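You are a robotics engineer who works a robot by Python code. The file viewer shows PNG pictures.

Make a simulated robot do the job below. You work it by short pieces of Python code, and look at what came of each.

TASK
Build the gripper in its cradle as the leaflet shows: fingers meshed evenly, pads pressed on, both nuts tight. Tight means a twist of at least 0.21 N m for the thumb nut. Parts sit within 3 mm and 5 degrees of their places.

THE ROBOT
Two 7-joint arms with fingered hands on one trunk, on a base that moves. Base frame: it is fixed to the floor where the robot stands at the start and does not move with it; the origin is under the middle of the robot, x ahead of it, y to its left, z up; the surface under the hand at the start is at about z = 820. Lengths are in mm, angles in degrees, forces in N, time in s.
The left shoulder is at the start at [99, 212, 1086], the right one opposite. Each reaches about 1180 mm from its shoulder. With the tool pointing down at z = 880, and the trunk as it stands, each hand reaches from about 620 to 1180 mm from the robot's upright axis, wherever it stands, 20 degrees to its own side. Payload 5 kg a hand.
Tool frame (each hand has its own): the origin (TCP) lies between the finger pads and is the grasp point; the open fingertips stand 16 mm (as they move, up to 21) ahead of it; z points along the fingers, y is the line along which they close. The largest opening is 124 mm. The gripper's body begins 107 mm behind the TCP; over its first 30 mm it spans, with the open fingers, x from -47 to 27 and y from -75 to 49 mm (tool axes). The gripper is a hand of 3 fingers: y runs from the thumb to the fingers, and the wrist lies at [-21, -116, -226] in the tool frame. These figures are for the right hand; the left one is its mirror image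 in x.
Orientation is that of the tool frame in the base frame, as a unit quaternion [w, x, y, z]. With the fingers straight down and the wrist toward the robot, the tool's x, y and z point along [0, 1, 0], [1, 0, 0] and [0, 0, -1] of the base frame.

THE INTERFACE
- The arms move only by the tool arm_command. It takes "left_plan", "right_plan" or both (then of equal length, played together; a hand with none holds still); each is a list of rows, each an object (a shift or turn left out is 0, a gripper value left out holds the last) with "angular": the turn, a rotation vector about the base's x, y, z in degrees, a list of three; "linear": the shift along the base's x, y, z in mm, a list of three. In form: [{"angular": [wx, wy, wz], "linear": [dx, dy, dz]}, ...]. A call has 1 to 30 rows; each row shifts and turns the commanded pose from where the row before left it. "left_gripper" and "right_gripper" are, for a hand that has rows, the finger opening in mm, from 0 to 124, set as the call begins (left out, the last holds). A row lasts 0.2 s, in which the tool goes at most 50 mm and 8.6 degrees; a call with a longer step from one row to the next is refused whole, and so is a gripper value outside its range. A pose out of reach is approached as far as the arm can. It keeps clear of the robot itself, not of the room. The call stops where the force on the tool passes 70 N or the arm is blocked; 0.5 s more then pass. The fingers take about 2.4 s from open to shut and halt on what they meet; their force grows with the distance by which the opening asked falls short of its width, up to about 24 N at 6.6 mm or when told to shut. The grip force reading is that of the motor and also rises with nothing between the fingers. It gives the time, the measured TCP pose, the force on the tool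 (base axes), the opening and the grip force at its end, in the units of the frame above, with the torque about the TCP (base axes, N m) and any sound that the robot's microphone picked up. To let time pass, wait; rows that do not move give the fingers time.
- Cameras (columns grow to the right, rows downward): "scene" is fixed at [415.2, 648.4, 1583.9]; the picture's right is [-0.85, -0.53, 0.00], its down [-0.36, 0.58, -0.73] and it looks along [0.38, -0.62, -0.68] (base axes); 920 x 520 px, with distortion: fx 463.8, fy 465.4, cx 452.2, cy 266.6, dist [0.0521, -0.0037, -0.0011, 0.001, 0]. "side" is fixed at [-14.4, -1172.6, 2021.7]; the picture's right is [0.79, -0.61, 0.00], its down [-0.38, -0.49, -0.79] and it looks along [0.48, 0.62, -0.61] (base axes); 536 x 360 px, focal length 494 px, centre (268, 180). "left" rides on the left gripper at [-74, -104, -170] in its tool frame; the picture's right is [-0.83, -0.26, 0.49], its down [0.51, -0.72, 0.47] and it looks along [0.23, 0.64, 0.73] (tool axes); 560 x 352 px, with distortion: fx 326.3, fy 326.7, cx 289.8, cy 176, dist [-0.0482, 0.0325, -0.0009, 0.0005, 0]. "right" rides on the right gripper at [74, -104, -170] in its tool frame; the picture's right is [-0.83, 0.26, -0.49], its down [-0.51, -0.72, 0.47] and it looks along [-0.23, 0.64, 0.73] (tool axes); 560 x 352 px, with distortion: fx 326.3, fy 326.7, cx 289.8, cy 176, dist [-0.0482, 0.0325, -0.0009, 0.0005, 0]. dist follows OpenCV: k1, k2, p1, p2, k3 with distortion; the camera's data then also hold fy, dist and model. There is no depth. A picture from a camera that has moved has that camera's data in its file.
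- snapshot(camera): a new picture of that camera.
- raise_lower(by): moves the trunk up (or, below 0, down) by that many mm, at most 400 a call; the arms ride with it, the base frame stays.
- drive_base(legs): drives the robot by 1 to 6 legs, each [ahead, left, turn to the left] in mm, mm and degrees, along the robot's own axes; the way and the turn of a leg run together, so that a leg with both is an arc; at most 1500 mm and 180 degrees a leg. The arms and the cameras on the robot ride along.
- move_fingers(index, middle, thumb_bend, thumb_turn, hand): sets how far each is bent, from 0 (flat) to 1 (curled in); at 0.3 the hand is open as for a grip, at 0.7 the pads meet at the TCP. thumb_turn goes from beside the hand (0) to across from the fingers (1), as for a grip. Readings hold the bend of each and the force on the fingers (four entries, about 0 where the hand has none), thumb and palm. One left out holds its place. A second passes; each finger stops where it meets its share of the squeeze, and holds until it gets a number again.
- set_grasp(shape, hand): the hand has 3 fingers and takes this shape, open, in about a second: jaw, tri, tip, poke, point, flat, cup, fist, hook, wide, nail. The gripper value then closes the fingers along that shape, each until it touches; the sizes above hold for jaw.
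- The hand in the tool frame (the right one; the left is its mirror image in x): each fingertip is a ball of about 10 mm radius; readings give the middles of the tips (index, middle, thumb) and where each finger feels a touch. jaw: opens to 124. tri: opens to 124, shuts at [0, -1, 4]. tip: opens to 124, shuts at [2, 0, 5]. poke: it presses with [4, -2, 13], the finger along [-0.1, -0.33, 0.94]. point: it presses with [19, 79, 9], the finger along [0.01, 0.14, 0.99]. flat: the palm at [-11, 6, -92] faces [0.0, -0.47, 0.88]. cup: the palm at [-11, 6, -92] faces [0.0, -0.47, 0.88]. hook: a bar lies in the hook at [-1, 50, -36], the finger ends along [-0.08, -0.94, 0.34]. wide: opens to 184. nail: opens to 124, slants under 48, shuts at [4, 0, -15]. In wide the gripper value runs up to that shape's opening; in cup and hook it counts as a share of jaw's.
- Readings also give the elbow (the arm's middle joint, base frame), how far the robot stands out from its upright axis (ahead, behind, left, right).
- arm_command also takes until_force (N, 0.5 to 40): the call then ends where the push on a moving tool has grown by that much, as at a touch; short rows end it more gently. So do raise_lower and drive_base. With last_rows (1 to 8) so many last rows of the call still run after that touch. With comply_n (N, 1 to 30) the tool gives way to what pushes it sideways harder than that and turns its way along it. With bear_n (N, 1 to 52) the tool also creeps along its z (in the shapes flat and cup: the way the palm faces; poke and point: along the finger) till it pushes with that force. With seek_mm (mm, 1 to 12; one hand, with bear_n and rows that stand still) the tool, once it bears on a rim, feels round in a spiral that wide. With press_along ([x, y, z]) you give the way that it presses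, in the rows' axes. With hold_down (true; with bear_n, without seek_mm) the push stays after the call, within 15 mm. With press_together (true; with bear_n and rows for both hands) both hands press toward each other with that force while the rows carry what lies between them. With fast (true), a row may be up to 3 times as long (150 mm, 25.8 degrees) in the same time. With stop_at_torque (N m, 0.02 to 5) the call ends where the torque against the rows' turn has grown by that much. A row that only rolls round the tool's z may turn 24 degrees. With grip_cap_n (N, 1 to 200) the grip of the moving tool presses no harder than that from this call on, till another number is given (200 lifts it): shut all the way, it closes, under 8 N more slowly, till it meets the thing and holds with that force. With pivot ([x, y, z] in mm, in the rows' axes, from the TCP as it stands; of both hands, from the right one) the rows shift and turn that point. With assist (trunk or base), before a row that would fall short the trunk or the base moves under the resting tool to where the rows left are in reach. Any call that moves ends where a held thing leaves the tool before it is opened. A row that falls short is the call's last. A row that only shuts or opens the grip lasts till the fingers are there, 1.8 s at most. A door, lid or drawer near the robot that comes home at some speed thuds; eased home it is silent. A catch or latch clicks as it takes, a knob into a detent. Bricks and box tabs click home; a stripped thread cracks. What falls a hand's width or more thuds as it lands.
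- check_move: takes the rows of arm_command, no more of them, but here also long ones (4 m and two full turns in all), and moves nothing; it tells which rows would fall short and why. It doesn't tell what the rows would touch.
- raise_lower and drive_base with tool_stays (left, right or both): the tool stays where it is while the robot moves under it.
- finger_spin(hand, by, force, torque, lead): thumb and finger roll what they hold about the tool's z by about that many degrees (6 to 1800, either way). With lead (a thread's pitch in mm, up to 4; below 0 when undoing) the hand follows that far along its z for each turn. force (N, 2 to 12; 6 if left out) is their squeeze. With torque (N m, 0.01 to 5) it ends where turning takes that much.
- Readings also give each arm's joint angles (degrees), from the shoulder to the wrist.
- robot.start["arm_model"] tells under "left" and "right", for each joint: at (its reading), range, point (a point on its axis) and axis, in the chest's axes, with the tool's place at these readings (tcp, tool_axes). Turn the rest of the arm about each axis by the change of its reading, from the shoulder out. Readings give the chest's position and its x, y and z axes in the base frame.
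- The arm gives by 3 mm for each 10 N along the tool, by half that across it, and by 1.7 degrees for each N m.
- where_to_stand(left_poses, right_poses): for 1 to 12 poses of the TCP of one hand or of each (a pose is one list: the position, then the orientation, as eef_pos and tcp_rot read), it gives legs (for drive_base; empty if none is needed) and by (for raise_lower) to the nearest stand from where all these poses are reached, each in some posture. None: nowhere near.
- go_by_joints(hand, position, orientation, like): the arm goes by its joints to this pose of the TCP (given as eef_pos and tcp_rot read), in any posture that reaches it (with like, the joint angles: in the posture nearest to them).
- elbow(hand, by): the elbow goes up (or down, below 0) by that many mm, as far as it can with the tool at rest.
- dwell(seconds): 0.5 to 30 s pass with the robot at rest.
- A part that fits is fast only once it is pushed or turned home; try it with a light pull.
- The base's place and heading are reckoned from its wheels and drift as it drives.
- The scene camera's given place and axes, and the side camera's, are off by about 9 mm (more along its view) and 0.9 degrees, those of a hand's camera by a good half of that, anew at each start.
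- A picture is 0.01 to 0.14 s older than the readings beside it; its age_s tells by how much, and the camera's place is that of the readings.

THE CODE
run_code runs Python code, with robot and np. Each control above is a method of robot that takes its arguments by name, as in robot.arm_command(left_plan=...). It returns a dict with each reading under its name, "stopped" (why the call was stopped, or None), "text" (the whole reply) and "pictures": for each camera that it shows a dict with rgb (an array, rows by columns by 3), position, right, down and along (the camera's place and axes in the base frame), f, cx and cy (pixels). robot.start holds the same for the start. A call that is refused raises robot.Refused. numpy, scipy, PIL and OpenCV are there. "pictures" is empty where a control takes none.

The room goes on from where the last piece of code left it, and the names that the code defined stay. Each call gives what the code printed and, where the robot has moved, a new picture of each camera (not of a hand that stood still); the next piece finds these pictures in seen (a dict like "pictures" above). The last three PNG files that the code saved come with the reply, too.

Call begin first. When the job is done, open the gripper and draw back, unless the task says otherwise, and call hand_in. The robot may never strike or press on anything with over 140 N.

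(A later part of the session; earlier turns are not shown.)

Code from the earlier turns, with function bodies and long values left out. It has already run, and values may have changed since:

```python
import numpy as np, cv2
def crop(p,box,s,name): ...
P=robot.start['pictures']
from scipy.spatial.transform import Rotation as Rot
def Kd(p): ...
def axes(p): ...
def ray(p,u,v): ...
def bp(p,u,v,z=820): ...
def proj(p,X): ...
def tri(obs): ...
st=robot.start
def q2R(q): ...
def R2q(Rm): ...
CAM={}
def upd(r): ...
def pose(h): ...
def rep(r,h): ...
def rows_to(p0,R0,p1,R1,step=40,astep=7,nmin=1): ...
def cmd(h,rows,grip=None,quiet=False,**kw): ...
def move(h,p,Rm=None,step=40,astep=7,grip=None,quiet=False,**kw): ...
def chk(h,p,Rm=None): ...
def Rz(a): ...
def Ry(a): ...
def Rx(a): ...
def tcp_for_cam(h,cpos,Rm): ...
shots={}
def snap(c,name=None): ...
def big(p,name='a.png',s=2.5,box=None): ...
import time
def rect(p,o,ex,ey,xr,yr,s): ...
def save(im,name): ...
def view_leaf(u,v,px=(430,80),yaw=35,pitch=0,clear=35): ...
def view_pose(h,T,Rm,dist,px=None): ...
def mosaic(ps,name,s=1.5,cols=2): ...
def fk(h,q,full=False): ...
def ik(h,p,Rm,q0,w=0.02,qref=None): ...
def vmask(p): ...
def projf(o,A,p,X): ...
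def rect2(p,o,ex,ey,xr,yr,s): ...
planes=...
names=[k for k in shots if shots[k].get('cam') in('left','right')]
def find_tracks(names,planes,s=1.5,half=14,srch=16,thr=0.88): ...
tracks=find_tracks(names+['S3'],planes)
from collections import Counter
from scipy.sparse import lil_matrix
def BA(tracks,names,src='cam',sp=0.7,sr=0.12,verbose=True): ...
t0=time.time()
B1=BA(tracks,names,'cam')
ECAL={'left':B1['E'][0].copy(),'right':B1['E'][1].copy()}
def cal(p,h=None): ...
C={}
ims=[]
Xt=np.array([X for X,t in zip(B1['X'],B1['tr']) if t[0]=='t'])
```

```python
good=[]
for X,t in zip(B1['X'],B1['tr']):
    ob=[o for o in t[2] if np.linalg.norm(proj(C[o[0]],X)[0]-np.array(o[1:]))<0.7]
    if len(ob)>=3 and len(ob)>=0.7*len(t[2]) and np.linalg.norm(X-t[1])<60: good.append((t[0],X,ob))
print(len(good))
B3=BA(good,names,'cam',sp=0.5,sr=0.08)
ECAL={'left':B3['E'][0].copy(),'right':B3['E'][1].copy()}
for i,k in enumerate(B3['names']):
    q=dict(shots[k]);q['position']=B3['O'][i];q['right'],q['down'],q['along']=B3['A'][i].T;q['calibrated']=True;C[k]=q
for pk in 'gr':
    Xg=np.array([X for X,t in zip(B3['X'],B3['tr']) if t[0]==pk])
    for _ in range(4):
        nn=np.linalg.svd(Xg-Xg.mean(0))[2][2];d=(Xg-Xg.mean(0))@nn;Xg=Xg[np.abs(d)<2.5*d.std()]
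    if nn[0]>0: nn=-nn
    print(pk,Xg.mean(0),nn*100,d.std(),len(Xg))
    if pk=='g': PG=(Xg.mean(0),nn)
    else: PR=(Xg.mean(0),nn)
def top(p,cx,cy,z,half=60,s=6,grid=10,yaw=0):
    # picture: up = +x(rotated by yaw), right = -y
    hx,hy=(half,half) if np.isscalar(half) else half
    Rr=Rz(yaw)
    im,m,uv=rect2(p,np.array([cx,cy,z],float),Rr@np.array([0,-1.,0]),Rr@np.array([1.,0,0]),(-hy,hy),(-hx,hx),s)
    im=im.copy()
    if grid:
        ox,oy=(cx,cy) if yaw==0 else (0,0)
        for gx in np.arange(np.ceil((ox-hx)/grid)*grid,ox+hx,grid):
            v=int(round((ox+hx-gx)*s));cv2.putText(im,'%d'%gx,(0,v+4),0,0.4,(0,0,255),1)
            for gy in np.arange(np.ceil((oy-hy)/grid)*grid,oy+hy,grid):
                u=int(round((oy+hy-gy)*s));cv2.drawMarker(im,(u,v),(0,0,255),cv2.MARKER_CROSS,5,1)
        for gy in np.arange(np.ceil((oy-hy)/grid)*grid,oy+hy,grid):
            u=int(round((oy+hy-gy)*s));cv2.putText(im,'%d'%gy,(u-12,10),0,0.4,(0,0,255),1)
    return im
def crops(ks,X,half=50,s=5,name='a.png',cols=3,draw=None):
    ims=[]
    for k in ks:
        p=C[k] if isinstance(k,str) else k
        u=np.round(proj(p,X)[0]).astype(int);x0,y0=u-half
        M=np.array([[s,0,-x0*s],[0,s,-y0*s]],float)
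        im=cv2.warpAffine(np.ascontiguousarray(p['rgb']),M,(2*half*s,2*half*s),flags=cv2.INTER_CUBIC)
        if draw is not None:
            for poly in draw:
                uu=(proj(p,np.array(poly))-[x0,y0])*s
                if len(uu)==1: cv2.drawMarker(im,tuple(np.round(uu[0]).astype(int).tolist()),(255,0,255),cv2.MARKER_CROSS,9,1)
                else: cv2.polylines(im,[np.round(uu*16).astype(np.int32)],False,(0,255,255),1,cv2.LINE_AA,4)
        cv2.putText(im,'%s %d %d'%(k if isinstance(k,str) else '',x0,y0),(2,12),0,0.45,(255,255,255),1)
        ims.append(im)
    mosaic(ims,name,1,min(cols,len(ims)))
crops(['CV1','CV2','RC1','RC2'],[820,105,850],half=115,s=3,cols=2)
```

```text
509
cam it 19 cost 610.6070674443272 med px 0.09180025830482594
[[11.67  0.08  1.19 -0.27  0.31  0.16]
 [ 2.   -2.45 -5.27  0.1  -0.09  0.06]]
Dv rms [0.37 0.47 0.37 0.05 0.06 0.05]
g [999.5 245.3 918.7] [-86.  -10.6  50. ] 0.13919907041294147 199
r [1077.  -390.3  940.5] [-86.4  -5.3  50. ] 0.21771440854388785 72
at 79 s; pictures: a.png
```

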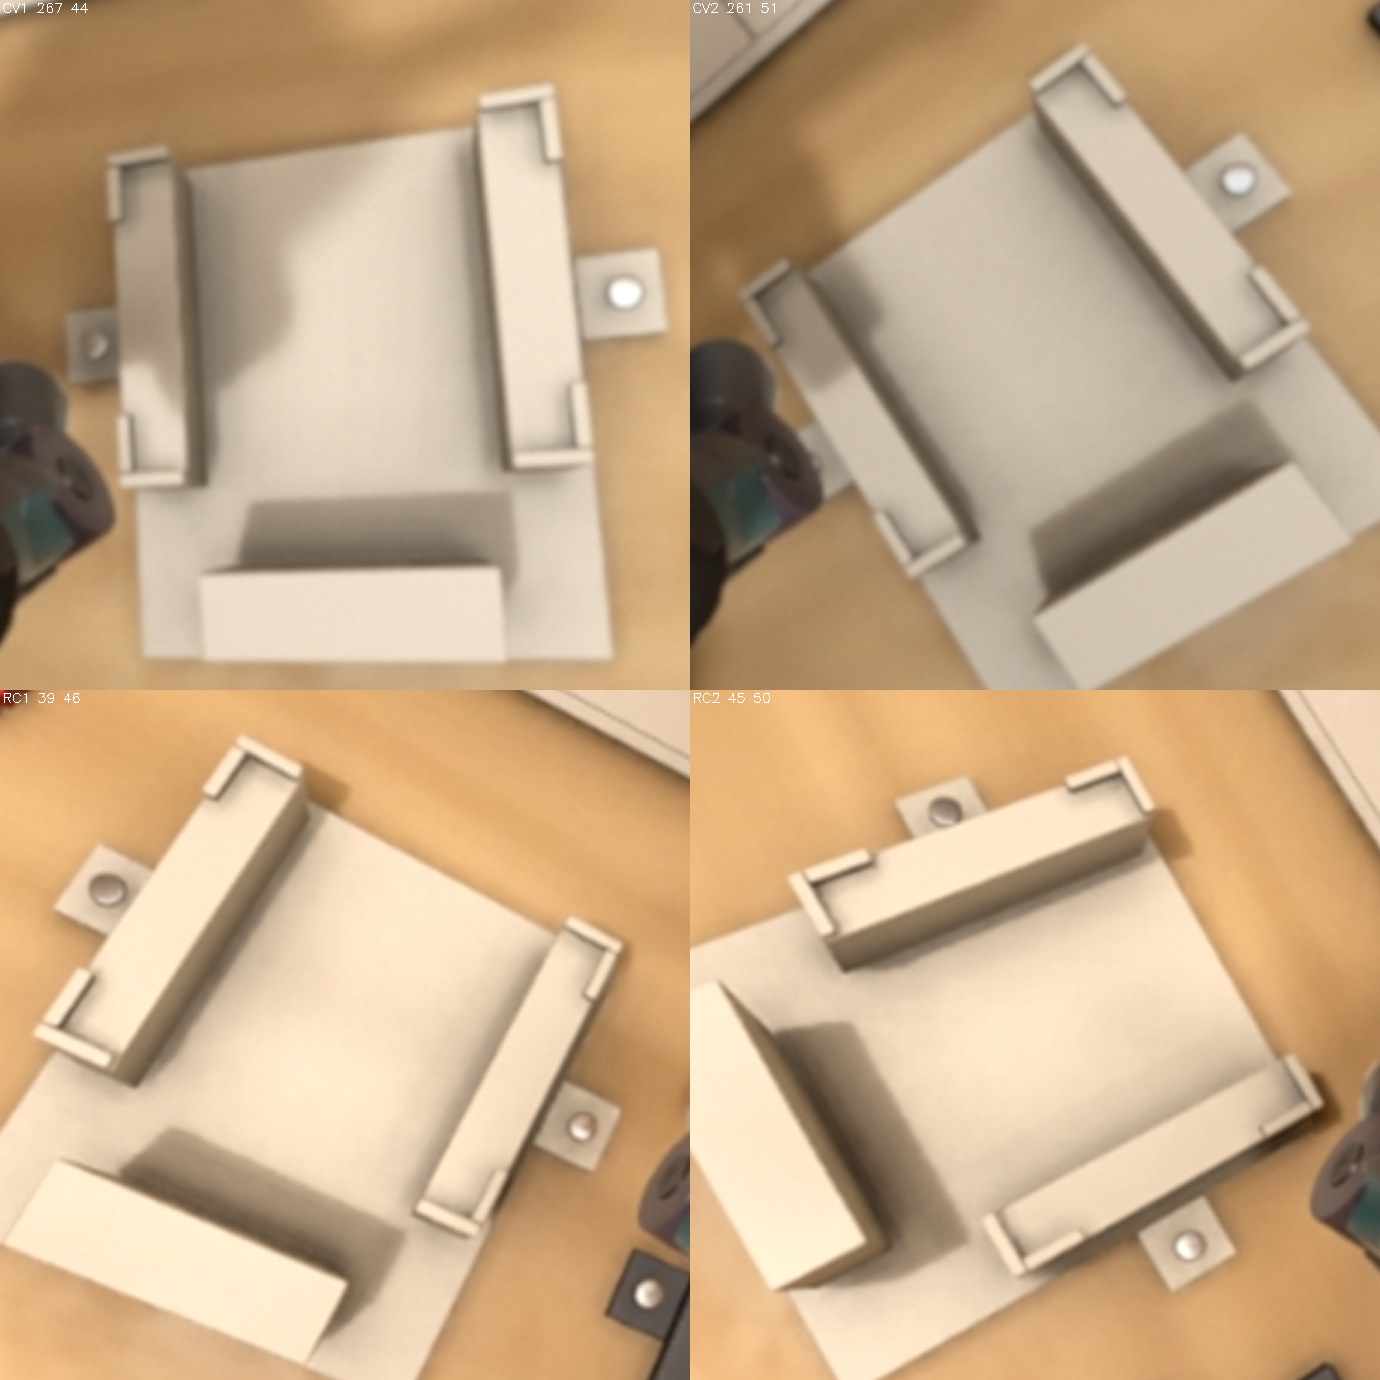

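```python
LAST={}
def crops(ks,X,half=50,s=5,name='a.png',cols=3,draw=None):
    ims=[];info=[]
    cols=min(cols,len(ks))
    for i,k in enumerate(ks):
        p=C[k] if isinstance(k,str) else k
        u=np.round(proj(p,X)[0]).astype(int);x0,y0=u-half
        M=np.array([[s,0,-x0*s],[0,s,-y0*s]],float)
        im=cv2.warpAffine(np.ascontiguousarray(p['rgb']),M,(2*half*s,2*half*s),flags=cv2.INTER_CUBIC)
        if draw is not None:
            for poly in draw:
                uu=(proj(p,np.array(poly))-[x0,y0])*s
                if len(uu)==1: cv2.drawMarker(im,tuple(np.round(uu[0]).astype(int).tolist()),(255,0,255),cv2.MARKER_CROSS,9,1)
                else: cv2.polylines(im,[np.round(uu*16).astype(np.int32)],False,(0,255,255),1,cv2.LINE_AA,4)
        cv2.putText(im,'%s'%(k if isinstance(k,str) else ''),(2,12),0,0.45,(255,255,255),1)
        ims.append(im);info.append((p,x0,y0))
    LAST[name]=(info,2*half*s,s,cols)
    mosaic(ims,name,1,cols)
def ob(u,v,name='a.png'):
    info,W,s,cols=LAST[name];i=int(v//W)*cols+int(u//W);p,x0,y0=info[i]
    return (p,x0+(u%W)/s,y0+(v%W)/s)
def T3(*uvs,name='a.png'):
    return tri([ob(u,v,name) for u,v in uvs])
crops(['CV1','CV2','RC1','RC2'],[820,105,850],half=115,s=3,cols=2)
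pts=dict(BL=[(107,156),(740,293),(240,736),(1127,757)],BR=[(554,85),(1086,45),(623,945),(1323,1104)],FL=[(122,487),(913,578),(34,1032),(789,877)],FR=[(592,462),(1308,326),(474,1236),(1020,1276)],
 blkBL=[(200,575),(1034,619),(60,1160),(717,982)],blkBR=[(501,567),(1293,462),(347,1282),(866,1241)],blkFR=[(506,661),(1352,540),(305,1362),(777,1288)],
 scL=[(97,345),(107,888),(945,811)],scR=[(625,292),(1238,180),(581,1126),(1189,1245)],tabR1=[(657,249),(1242,132),(620,1108),(1236,1252)],tabR2=[(667,331),(1291,190),(596,1170),(1173,1289)])
CR={}
for k,v in pts.items():
    CR[k],e=T3(*v);print(k,CR[k],e)
crops(['FV0','FV1','FV2','FV3'],[860,-472,830],half=95,s=4,cols=2)
```

```text
BL [876.7 171.3 859.9] [0.4, 0.5, 0.4, 0.4]
BR [884.6  51.1 858.4] [0.1, 0.7, 0.4, 0.4]
FL [779.9 165.2 860.4] [0.2, 0.4, 0.5, 0.2]
FR [787.9  45.3 855.1] [0.4, 0.4, 0.5, 0.6]
blkBL [756.7 140.1 872.1] [0.3, 0.3, 0.3, 0.2]
blkBR [761.6  68.6 874.1] [0.4, 0.4, 0.1, 0.1]
blkFR [740.4  67.3 872.1] [0.3, 0.4, 0.2, 0.5]
scL [825.5 182.8 833.6] [0.6, 0.6, 0.4]
scR [836.2  30.9 824.9] [0.3, 0.1, 0.2, 0.2]
tabR1 [848.5  22.1 823.2] [0.1, 0.2, 0.4, 0.2]
tabR2 [825.9  20.4 823.3] [0.6, 0.1, 0.9, 0.5]
at 79 s; pictures: a.png
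```

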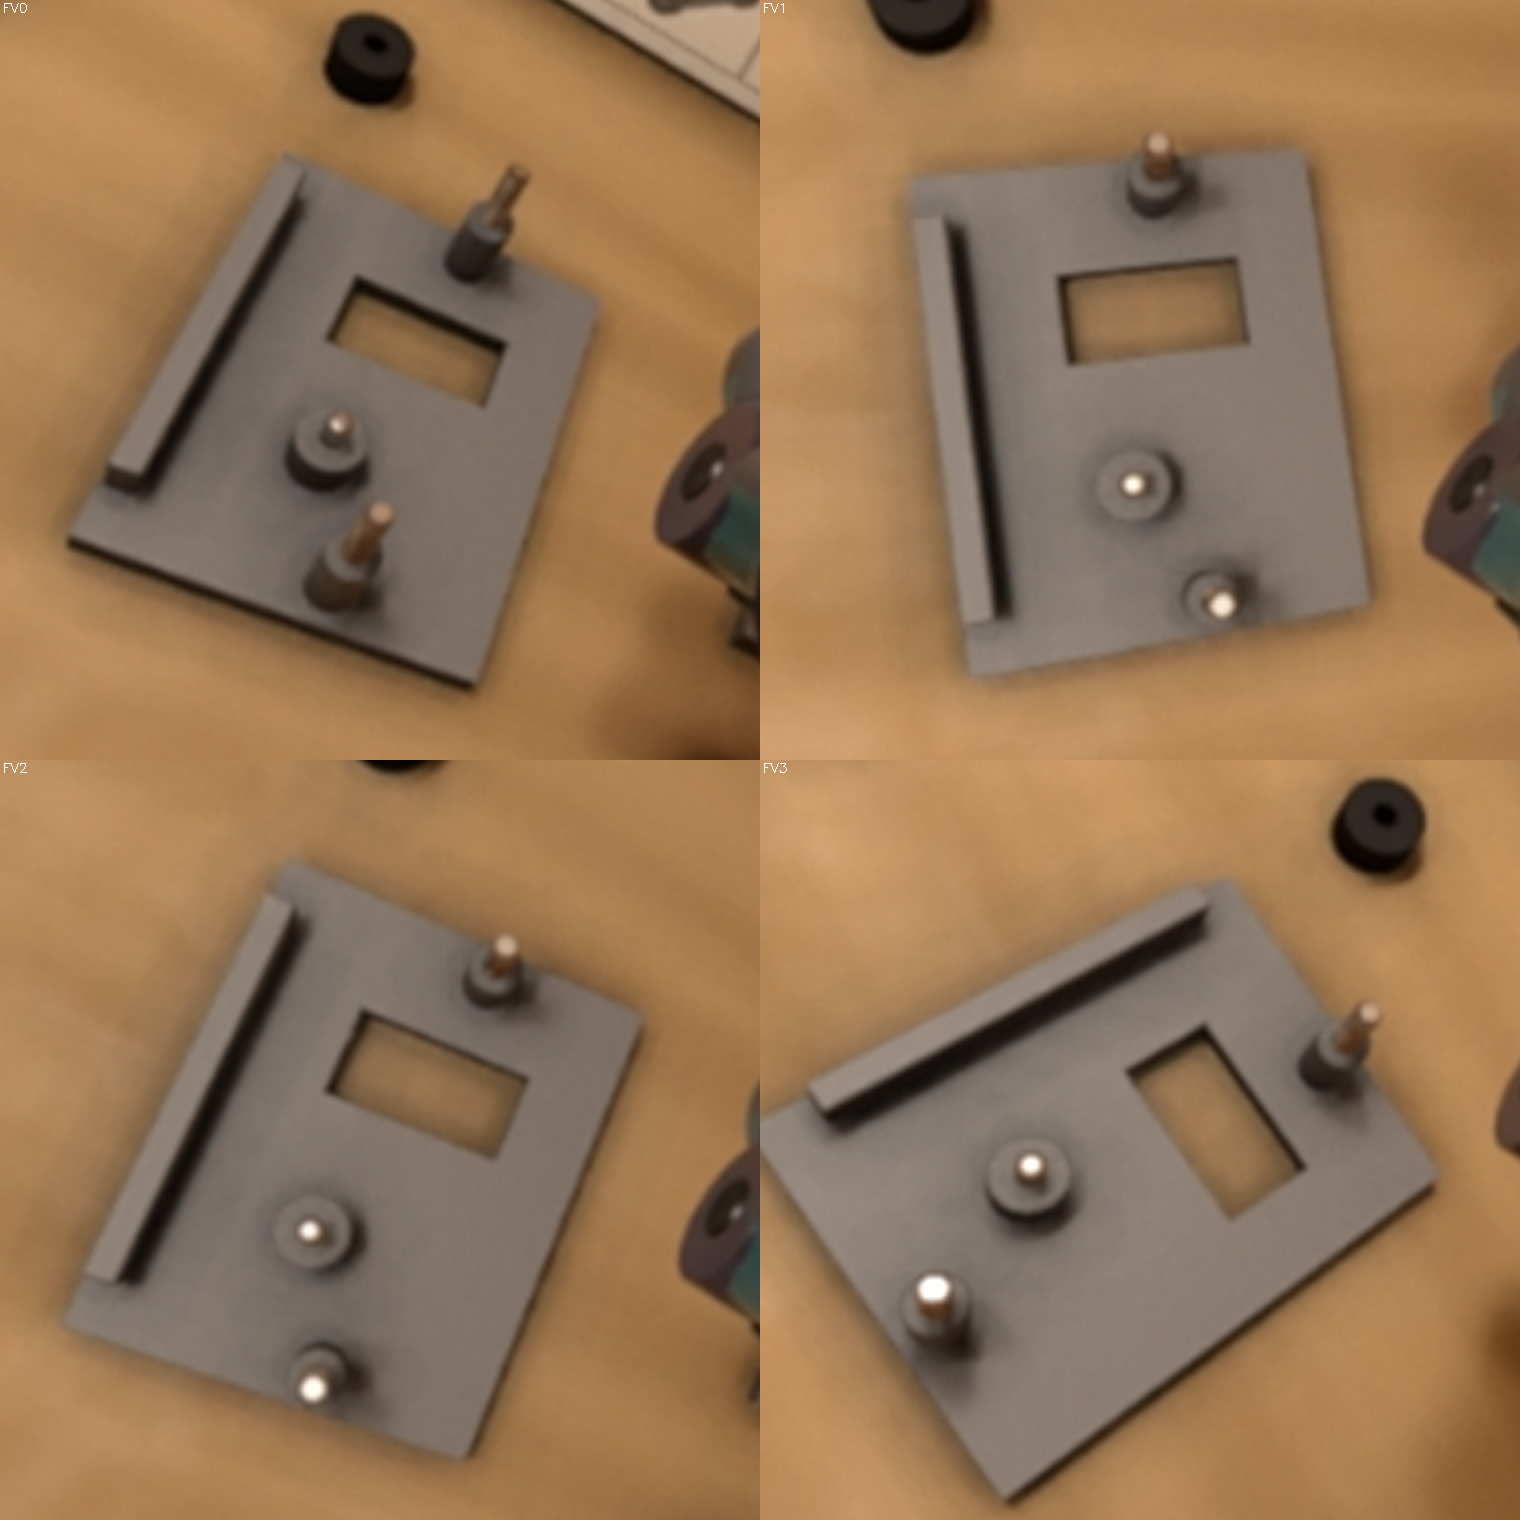

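```python
pts=dict(FL=[(286,153),(911,177),(291,858),(1228,878)],BL=[(598,299),(1305,149),(643,1016),(1440,1174)],BR=[(474,681),(1371,604),(468,1457),(1008,1497)],FR=[(68,536),(974,679),(63,1324),(759,1127)],
 wFL=[(356,275),(1056,275),(363,1009),(1205,1023)],wBL=[(509,343),(1239,257),(529,1080),(1307,1167)],wBR=[(486,407),(1250,343),(496,1159),(1232,1220)],wFR=[(326,341),(1069,366),(325,1091),(1125,1072)],
 studL=[(518,173),(1158,144),(506,945),(1369,1013)],studR=[(380,514),(1222,605),(313,1388),(934,1289)],pin=[(339,424),(1133,485),(310,1231),(1031,1165)],
 boss=[(330,442),(1135,486),(313,1233),(1030,1177)],postR=[(349,558),(1213,600),(317,1373),(936,1305)],
 ribRb=[(141,474),(995,620),(115,1282),(827,1111)],ribRf=[(108,464),(966,624),(85,1272),(808,1086)],ribLb=[(304,172),(945,216),(294,905),(1209,904)])
FRm={}
for k,v in pts.items():
    FRm[k],e=T3(*v);print(k,FRm[k],e)
crops(['SV0','SV1','R1','RC1','RC0','CV4'],[1125,-140,838],half=30,s=8,cols=3,name='a.png')
crops(['PV0','PV1','PV2','PV3'],[750,372,826],half=100,s=3.5 if False else 4,cols=2,name='b.png')
```

```text
FL [ 906.1 -421.9  826.4] [0.2, 0.2, 0.2, 0.2]
BL [ 917.3 -509.2  827.6] [0.7, 0.5, 0.1, 0.1]
BR [ 807.7 -524.4  826.2] [0.5, 0.7, 0.6, 0.3]
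FR [ 809.2 -470.6  999. ] [71.2, 16.9, 13.1, 69.4]
wFL [ 884.5 -453.1  827.4] [0.1, 0.1, 0.2, 0.2]
wBL [ 889.6 -493.7  828.4] [0.1, 0.3, 0.2, 0.2]
wBR [ 869.4 -496.4  828.6] [0.2, 0.2, 0.2, 0.1]
wFR [ 863.9 -456.2  827.5] [0.2, 0.3, 0.3, 0.0]
studL [ 904.3 -474.   869.4] [0.2, 0.2, 0.1, 0.1]
studR [ 810.8 -486.7  870.6] [0.1, 0.1, 0.0, 0.1]
pin [ 835.8 -470.1  847.4] [0.0, 0.2, 0.1, 0.2]
boss [ 835.8 -470.5  838.2] [0.2, 0.1, 0.1, 0.2]
postR [ 811.  -486.4  845.5] [0.1, 0.4, 0.4, 0.1]
ribRb [ 808.6 -442.4  839.3] [0.0, 0.4, 0.2, 0.2]
ribRf [ 807.7 -436.3  838.3] [0.3, 0.4, 0.1, 0.2]
ribLb [ 894.6 -430.5  839.3] [0.1, 0.4, 0.3, 0.1]
at 79 s; pictures: a.png, b.png
```

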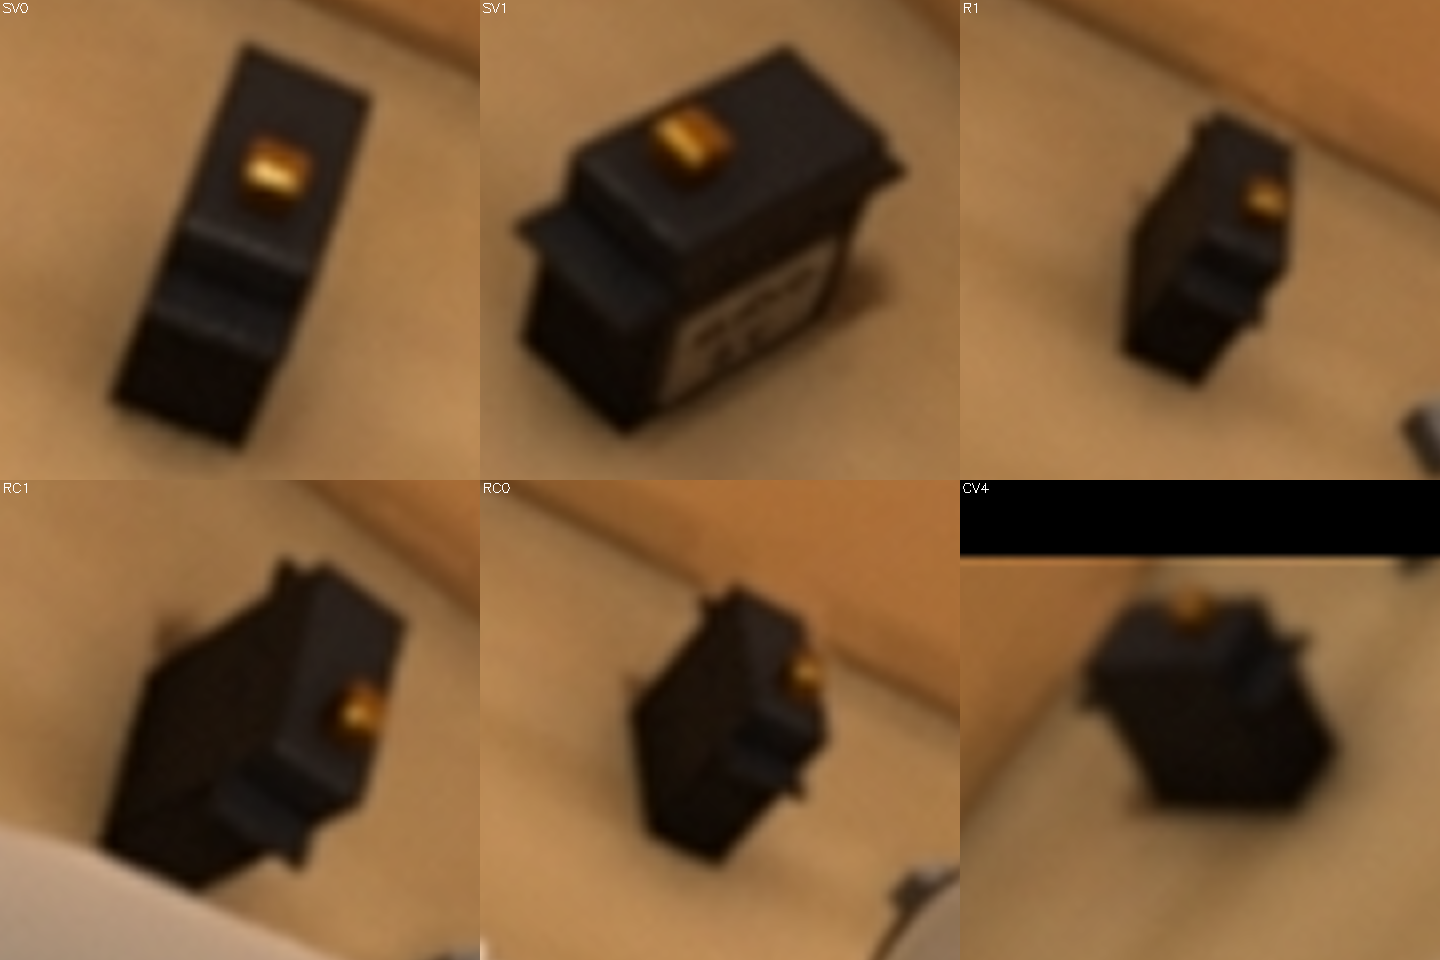

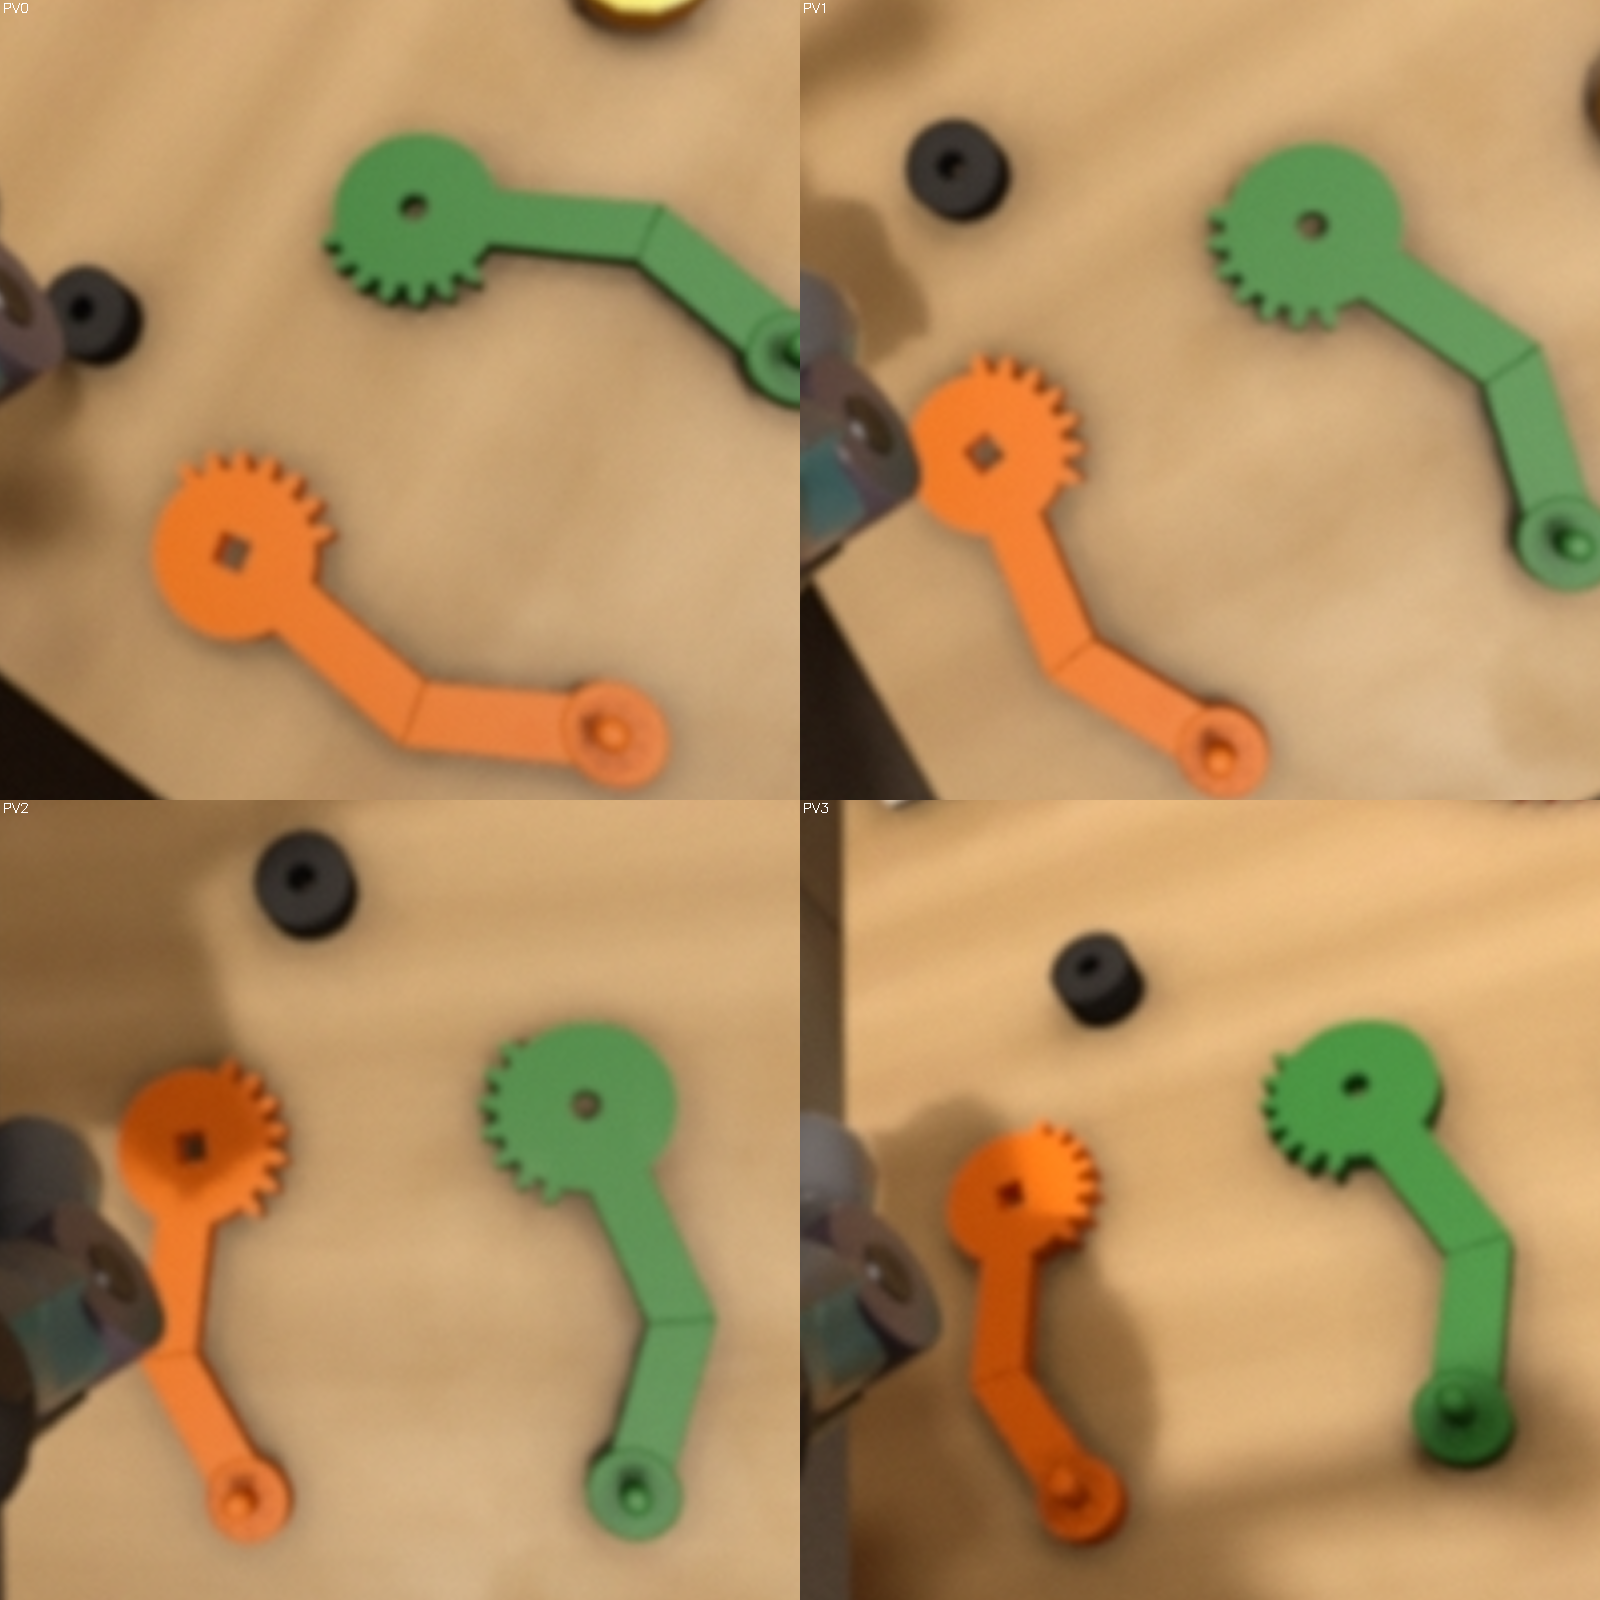

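```python
pts=dict(tBL=[(246,42),(787,45),(1217,111),(326,563),(738,583),(1086,668)],tBR=[(373,97),(886,137),(1296,148),(408,624),(803,624)],tFL=[(183,224),(574,160),(1207,237),(278,748),(750,707)],tFR=[(305,272),(682,252),(1286,272),(361,803),(829,742)],
 bFL=[(108,400),(521,338),(1120,350),(101,848),(646,833),(1298,808)],bFR=[(240,450),(625,436),(1198,386),(719,865),(1337,748)],shaft=[(279,160),(693,132),(1267,193),(366,708),(809,669),(1189,603)],tabFL=[(153,313),(513,227),(213,805)],tabFR=[(273,358),(626,326),(1259,324),(300,870),(802,797),(1309,638)])
SVm={}
for k,v in pts.items():
    SVm[k],e=T3(*v);print(k,SVm[k],e)
pts=dict(oh=[(232,552),(984,453),(191,1147),(1011,1193)],op=[(612,736),(1219,760),(238,1504),(1063,1480)],oe_in=[(425,681),(1095,638),(200,1352),(1028,1371)],oe_out=[(403,742),(1048,676),(972,1386)],
 gh=[(414,206),(1312,225),(586,1104),(1355,1083)],gp=[(1577,546),(636,1501),(1454,1398)],ge_in=[(638,259),(1487,383),(647,1323),(1448,1253)],ge_out=[(662,206),(1539,346),(717,1318),(1509,1237)],pad=[(82,307),(950,163),(300,876),(1088,965)])
FG={}
for k,v in pts.items():
    FG[k],e=T3(*v,name='b.png');print(k,FG[k],e)
crops(['KV0','KV1','R0','R1'],[772,-275,824],half=85,s=4,cols=2,name='a.png')
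crops(['PV0','PV1','PV2','PV3','RC3','CV2'],[760,268,828],half=40,s=6,cols=3,name='b.png')
crops(['FV0','FV1','FV2','FV3','KV1','SV0'],[940,-425,828],half=20,s=10,cols=3,name='c.png')
```

```text
tBL [1139.3 -130.1  859.3] [0.3, 0.5, 0.4, 0.3, 0.6, 1.6]
tBR [1141.  -148.7  859.3] [0.2, 0.5, 0.4, 0.2, 1.0]
tFL [1102.2 -133.3  857.5] [0.6, 0.6, 0.5, 0.9, 1.2]
tFR [1102.8 -151.2  858.8] [0.8, 0.3, 0.6, 0.6, 0.2]
bFL [1100.7 -132.9  821.5] [0.2, 0.3, 0.5, 0.1, 0.7, 1.0]
bFR [1103.1 -151.9  820.6] [0.4, 0.1, 0.1, 0.2, 0.4]
shaft [1111.8 -141.3  866.1] [0.8, 0.2, 0.4, 0.0, 0.3, 0.9]
tabFL [1094.6 -133.7  848.1] [1.3, 0.7, 0.8]
tabFR [1095.7 -151.8  848.7] [0.6, 0.5, 0.2, 0.6, 0.4, 0.2]
oh [762.3 417.6 827.9] [0.2, 0.1, 0.1, 0.2]
op [685.9 404.  835.9] [0.6, 0.0, 0.2, 0.5]
oe_in [717.1 416.3 823.6] [0.4, 0.3, 0.5, 0.1]
oe_out [714.5 428.6 827.1] [0.3, 0.2, 0.3]
gh [769.3 334.  827.6] [0.3, 0.2, 0.2, 0.1]
gp [691.6 326.2 835.7] [0.1, 0.1, 0.2]
ge_in [725.1 322.8 826.3] [0.2, 0.3, 0.5, 0.2]
ge_out [726.4 310.6 825.7] [0.1, 0.0, 0.3, 0.3]
pad [820.8 391.9 833.6] [0.4, 0.3, 0.2, 0.2]
at 79 s; pictures: a.png, b.png, c.png
```

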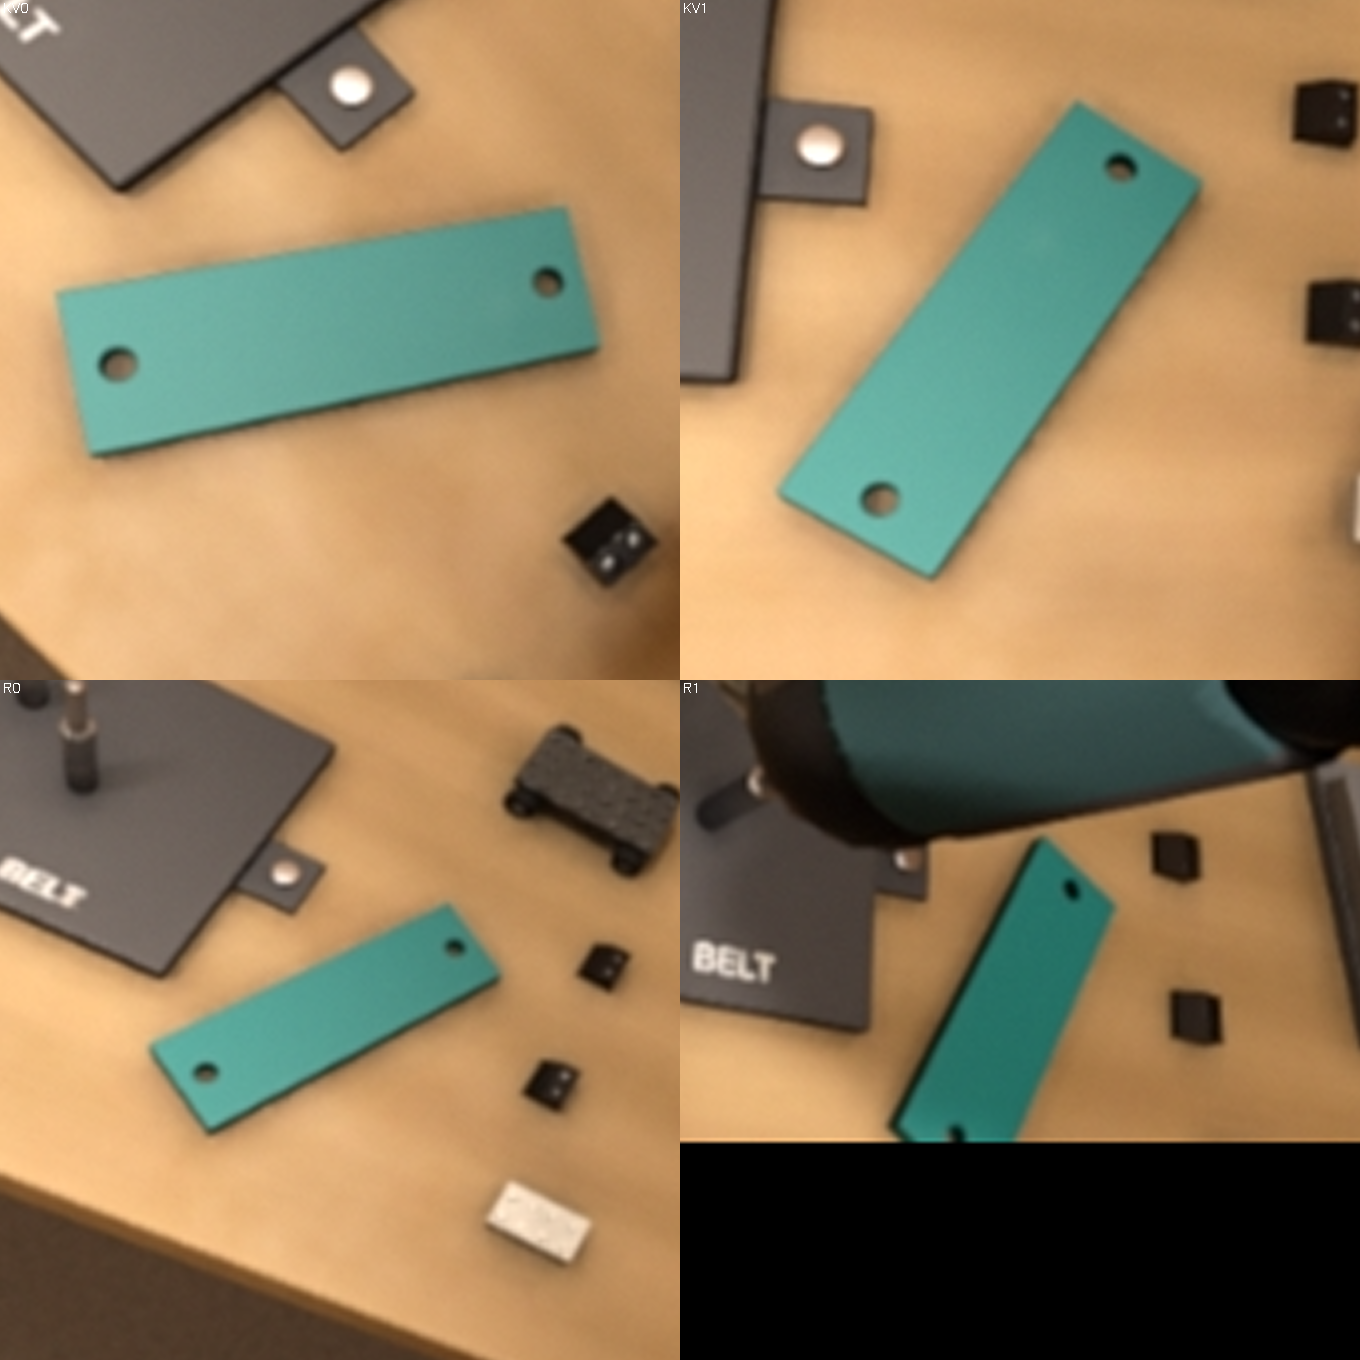

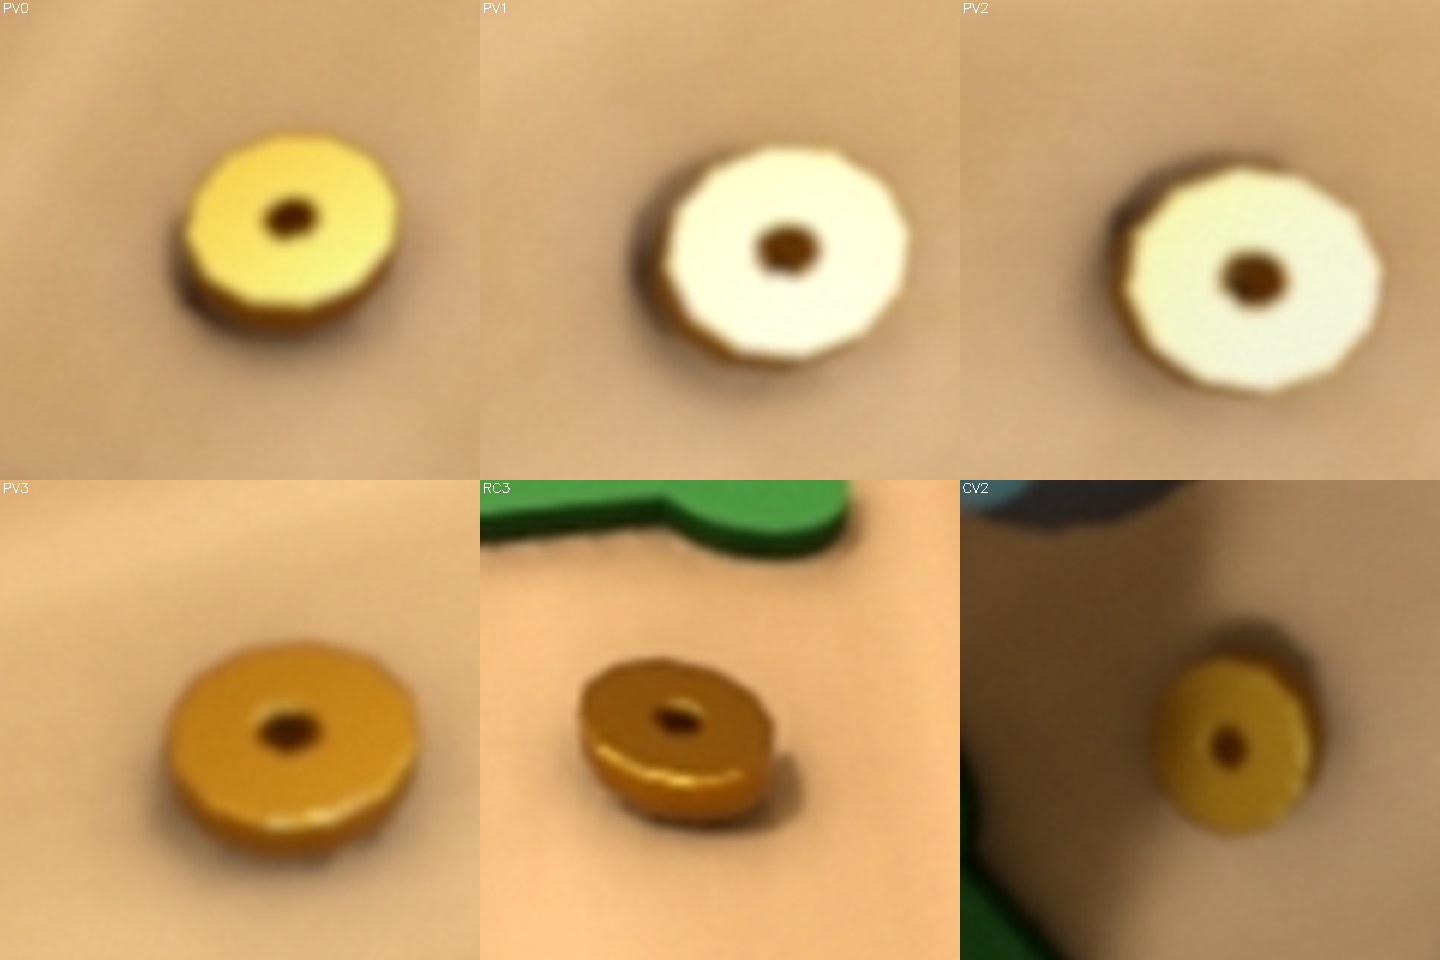

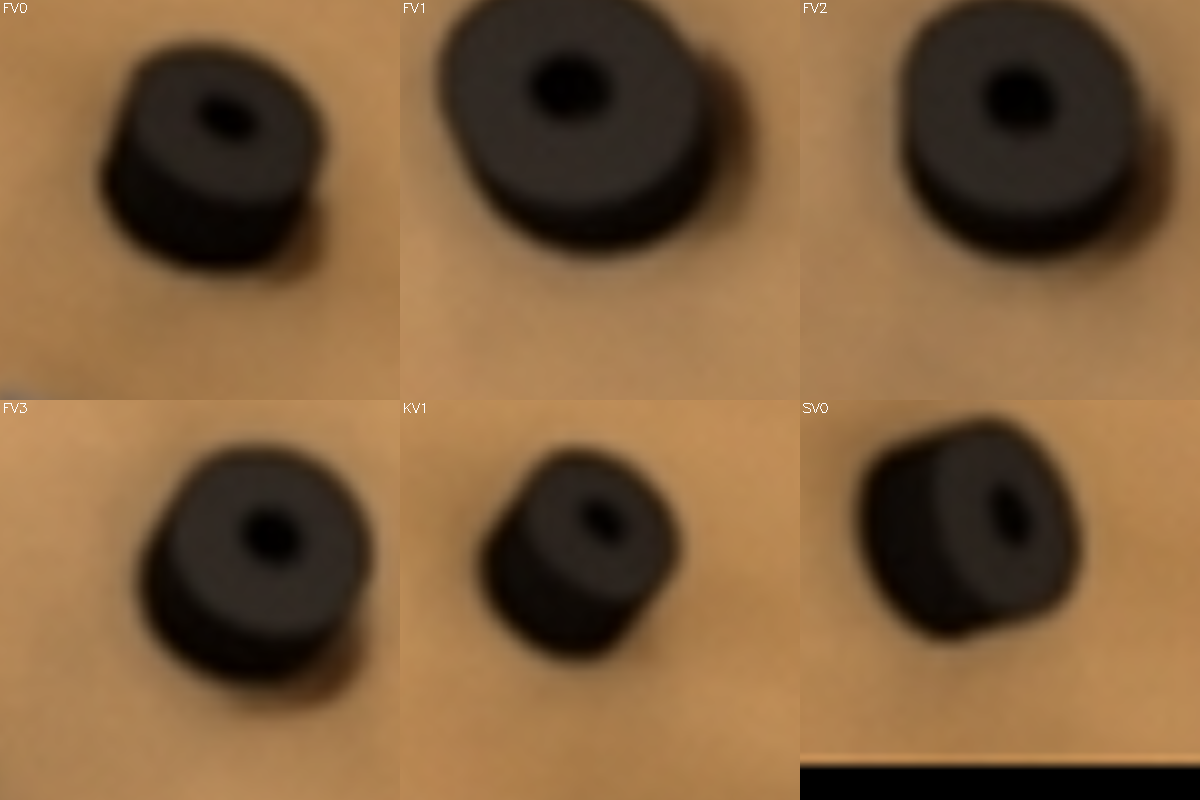

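```python
KVm={}
for k,v in dict(h1=[(118,363),(880,498),(205,1072)],h2=[(547,282),(1121,167),(455,947),(1072,889)],c1=[(57,293),(778,492),(150,1049)],c2=[(568,206),(1077,100),(449,903),(1044,837)],c3=[(599,345),(1203,183),(501,975),(1116,905)],c4=[(90,454),(933,578),(210,1131)]).items():
    KVm[k],e=T3(*v);print(k,KVm[k],e)
nut1,e=T3((291,218),(787,249),(1254,279),(290,729),(678,718),(1229,747),name='b.png');print(nut1,e)
pad2,e=T3((228,117),(570,87),(1021,98),(271,536),(602,521),(1010,514),name='c.png');print(pad2,e)
nut2,e=tri([(C['PV0'],762/1.4,168/1.4),(C['PV2'],775/1.4,(860-493)/1.4),(C['CV1'],(1120-784)/1.4,411/1.4)]);print(nut2,e)
for k in ['PV1','PV2']:
    pass
print('nut dia',np.linalg.norm(bp(*ob(665,255,'b.png'),nut1[2])-bp(*ob(910,243,'b.png'),nut1[2])),'hole',np.linalg.norm(bp(*ob(753,250,'b.png'),nut1[2])-bp(*ob(823,248,'b.png'),nut1[2])))
print('pad dia',np.linalg.norm(bp(*ob(898,98,'c.png'),pad2[2])-bp(*ob(1142,98,'c.png'),pad2[2])),'hole',np.linalg.norm(bp(*ob(982,98,'c.png'),pad2[2])-bp(*ob(1060,98,'c.png'),pad2[2])))
print('cover hole',np.linalg.norm(bp(*ob(98,363),824)-bp(*ob(138,363),824)))
def box(c,yaw,x0,x1,y0,y1,z0,z1):
    Rr=Rz(yaw);f=lambda x,y,z:np.array([c[0],c[1],0])+Rr@np.array([x,y,z])
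    cs=[(x0,y0),(x1,y0),(x1,y1),(x0,y1),(x0,y0)]
    out=[[f(x,y,z1) for x,y in cs]]
    if z0 is not None: out+=[[f(x,y,z0) for x,y in cs]]+[[f(x,y,z0),f(x,y,z1)] for x,y in cs[:4]]
    return out
cc=(CR['BL']+CR['BR']+CR['FL']+CR['FR'])/4;cy_=np.degrees(np.arctan2(*( (CR['BL']+CR['FL']-CR['BR']-CR['FR'])[[0,1]]*[-1,1])));print(cc,cy_)
dr=box(cc,cy_,-48.4,48.4,-60,60,None,858.5)+box(cc,cy_,-44.5,44.5,-56,56,None,858.5)+box(cc,cy_,-48,48,41.5,60,824,853)+box(cc,cy_,-48,48,-60,-41.5,824,853)
crops(['CV0','CV4','RC0','RC3'],[830,105,850],half=100,s=4,cols=2,draw=dr)
crops(['CV0','CV4','RC0','RC3'],[830,105,850],half=100,s=4,cols=2,name='b.png')
```

```text
h1 [ 733.8 -250.7  826.7] [0.1, 0.1, 0.1]
h2 [ 817.4 -293.7  827.6] [0.1, 0.1, 0.1, 0.1]
c1 [ 734.1 -230.9  823.1] [0.6, 0.2, 0.7]
c2 [ 833.3 -282.3  826.7] [0.7, 0.3, 0.2, 0.6]
c3 [ 816.9 -313.5  826.8] [0.3, 0.2, 0.2, 0.2]
c4 [ 717.8 -262.8  825.2] [0.3, 0.2, 0.3]
[754.2 263.7 832.2] [0.2, 0.2, 0.1, 0.2, 0.3, 0.3]
[ 947.7 -422.7  833.7] [0.1, 0.1, 0.2, 0.2, 0.2, 0.1]
[694.5 241.1 831.2] [0.2, 0.5, 0.3]
nut dia 27.093082729506857 hole 7.736486743949335
pad dia 21.80789308158692 hole 6.971792897901161
cover hole 7.74000795827481
[832.3 108.2 858.4] 3.7723879600334893
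at 79 s; pictures: a.png, b.png
```

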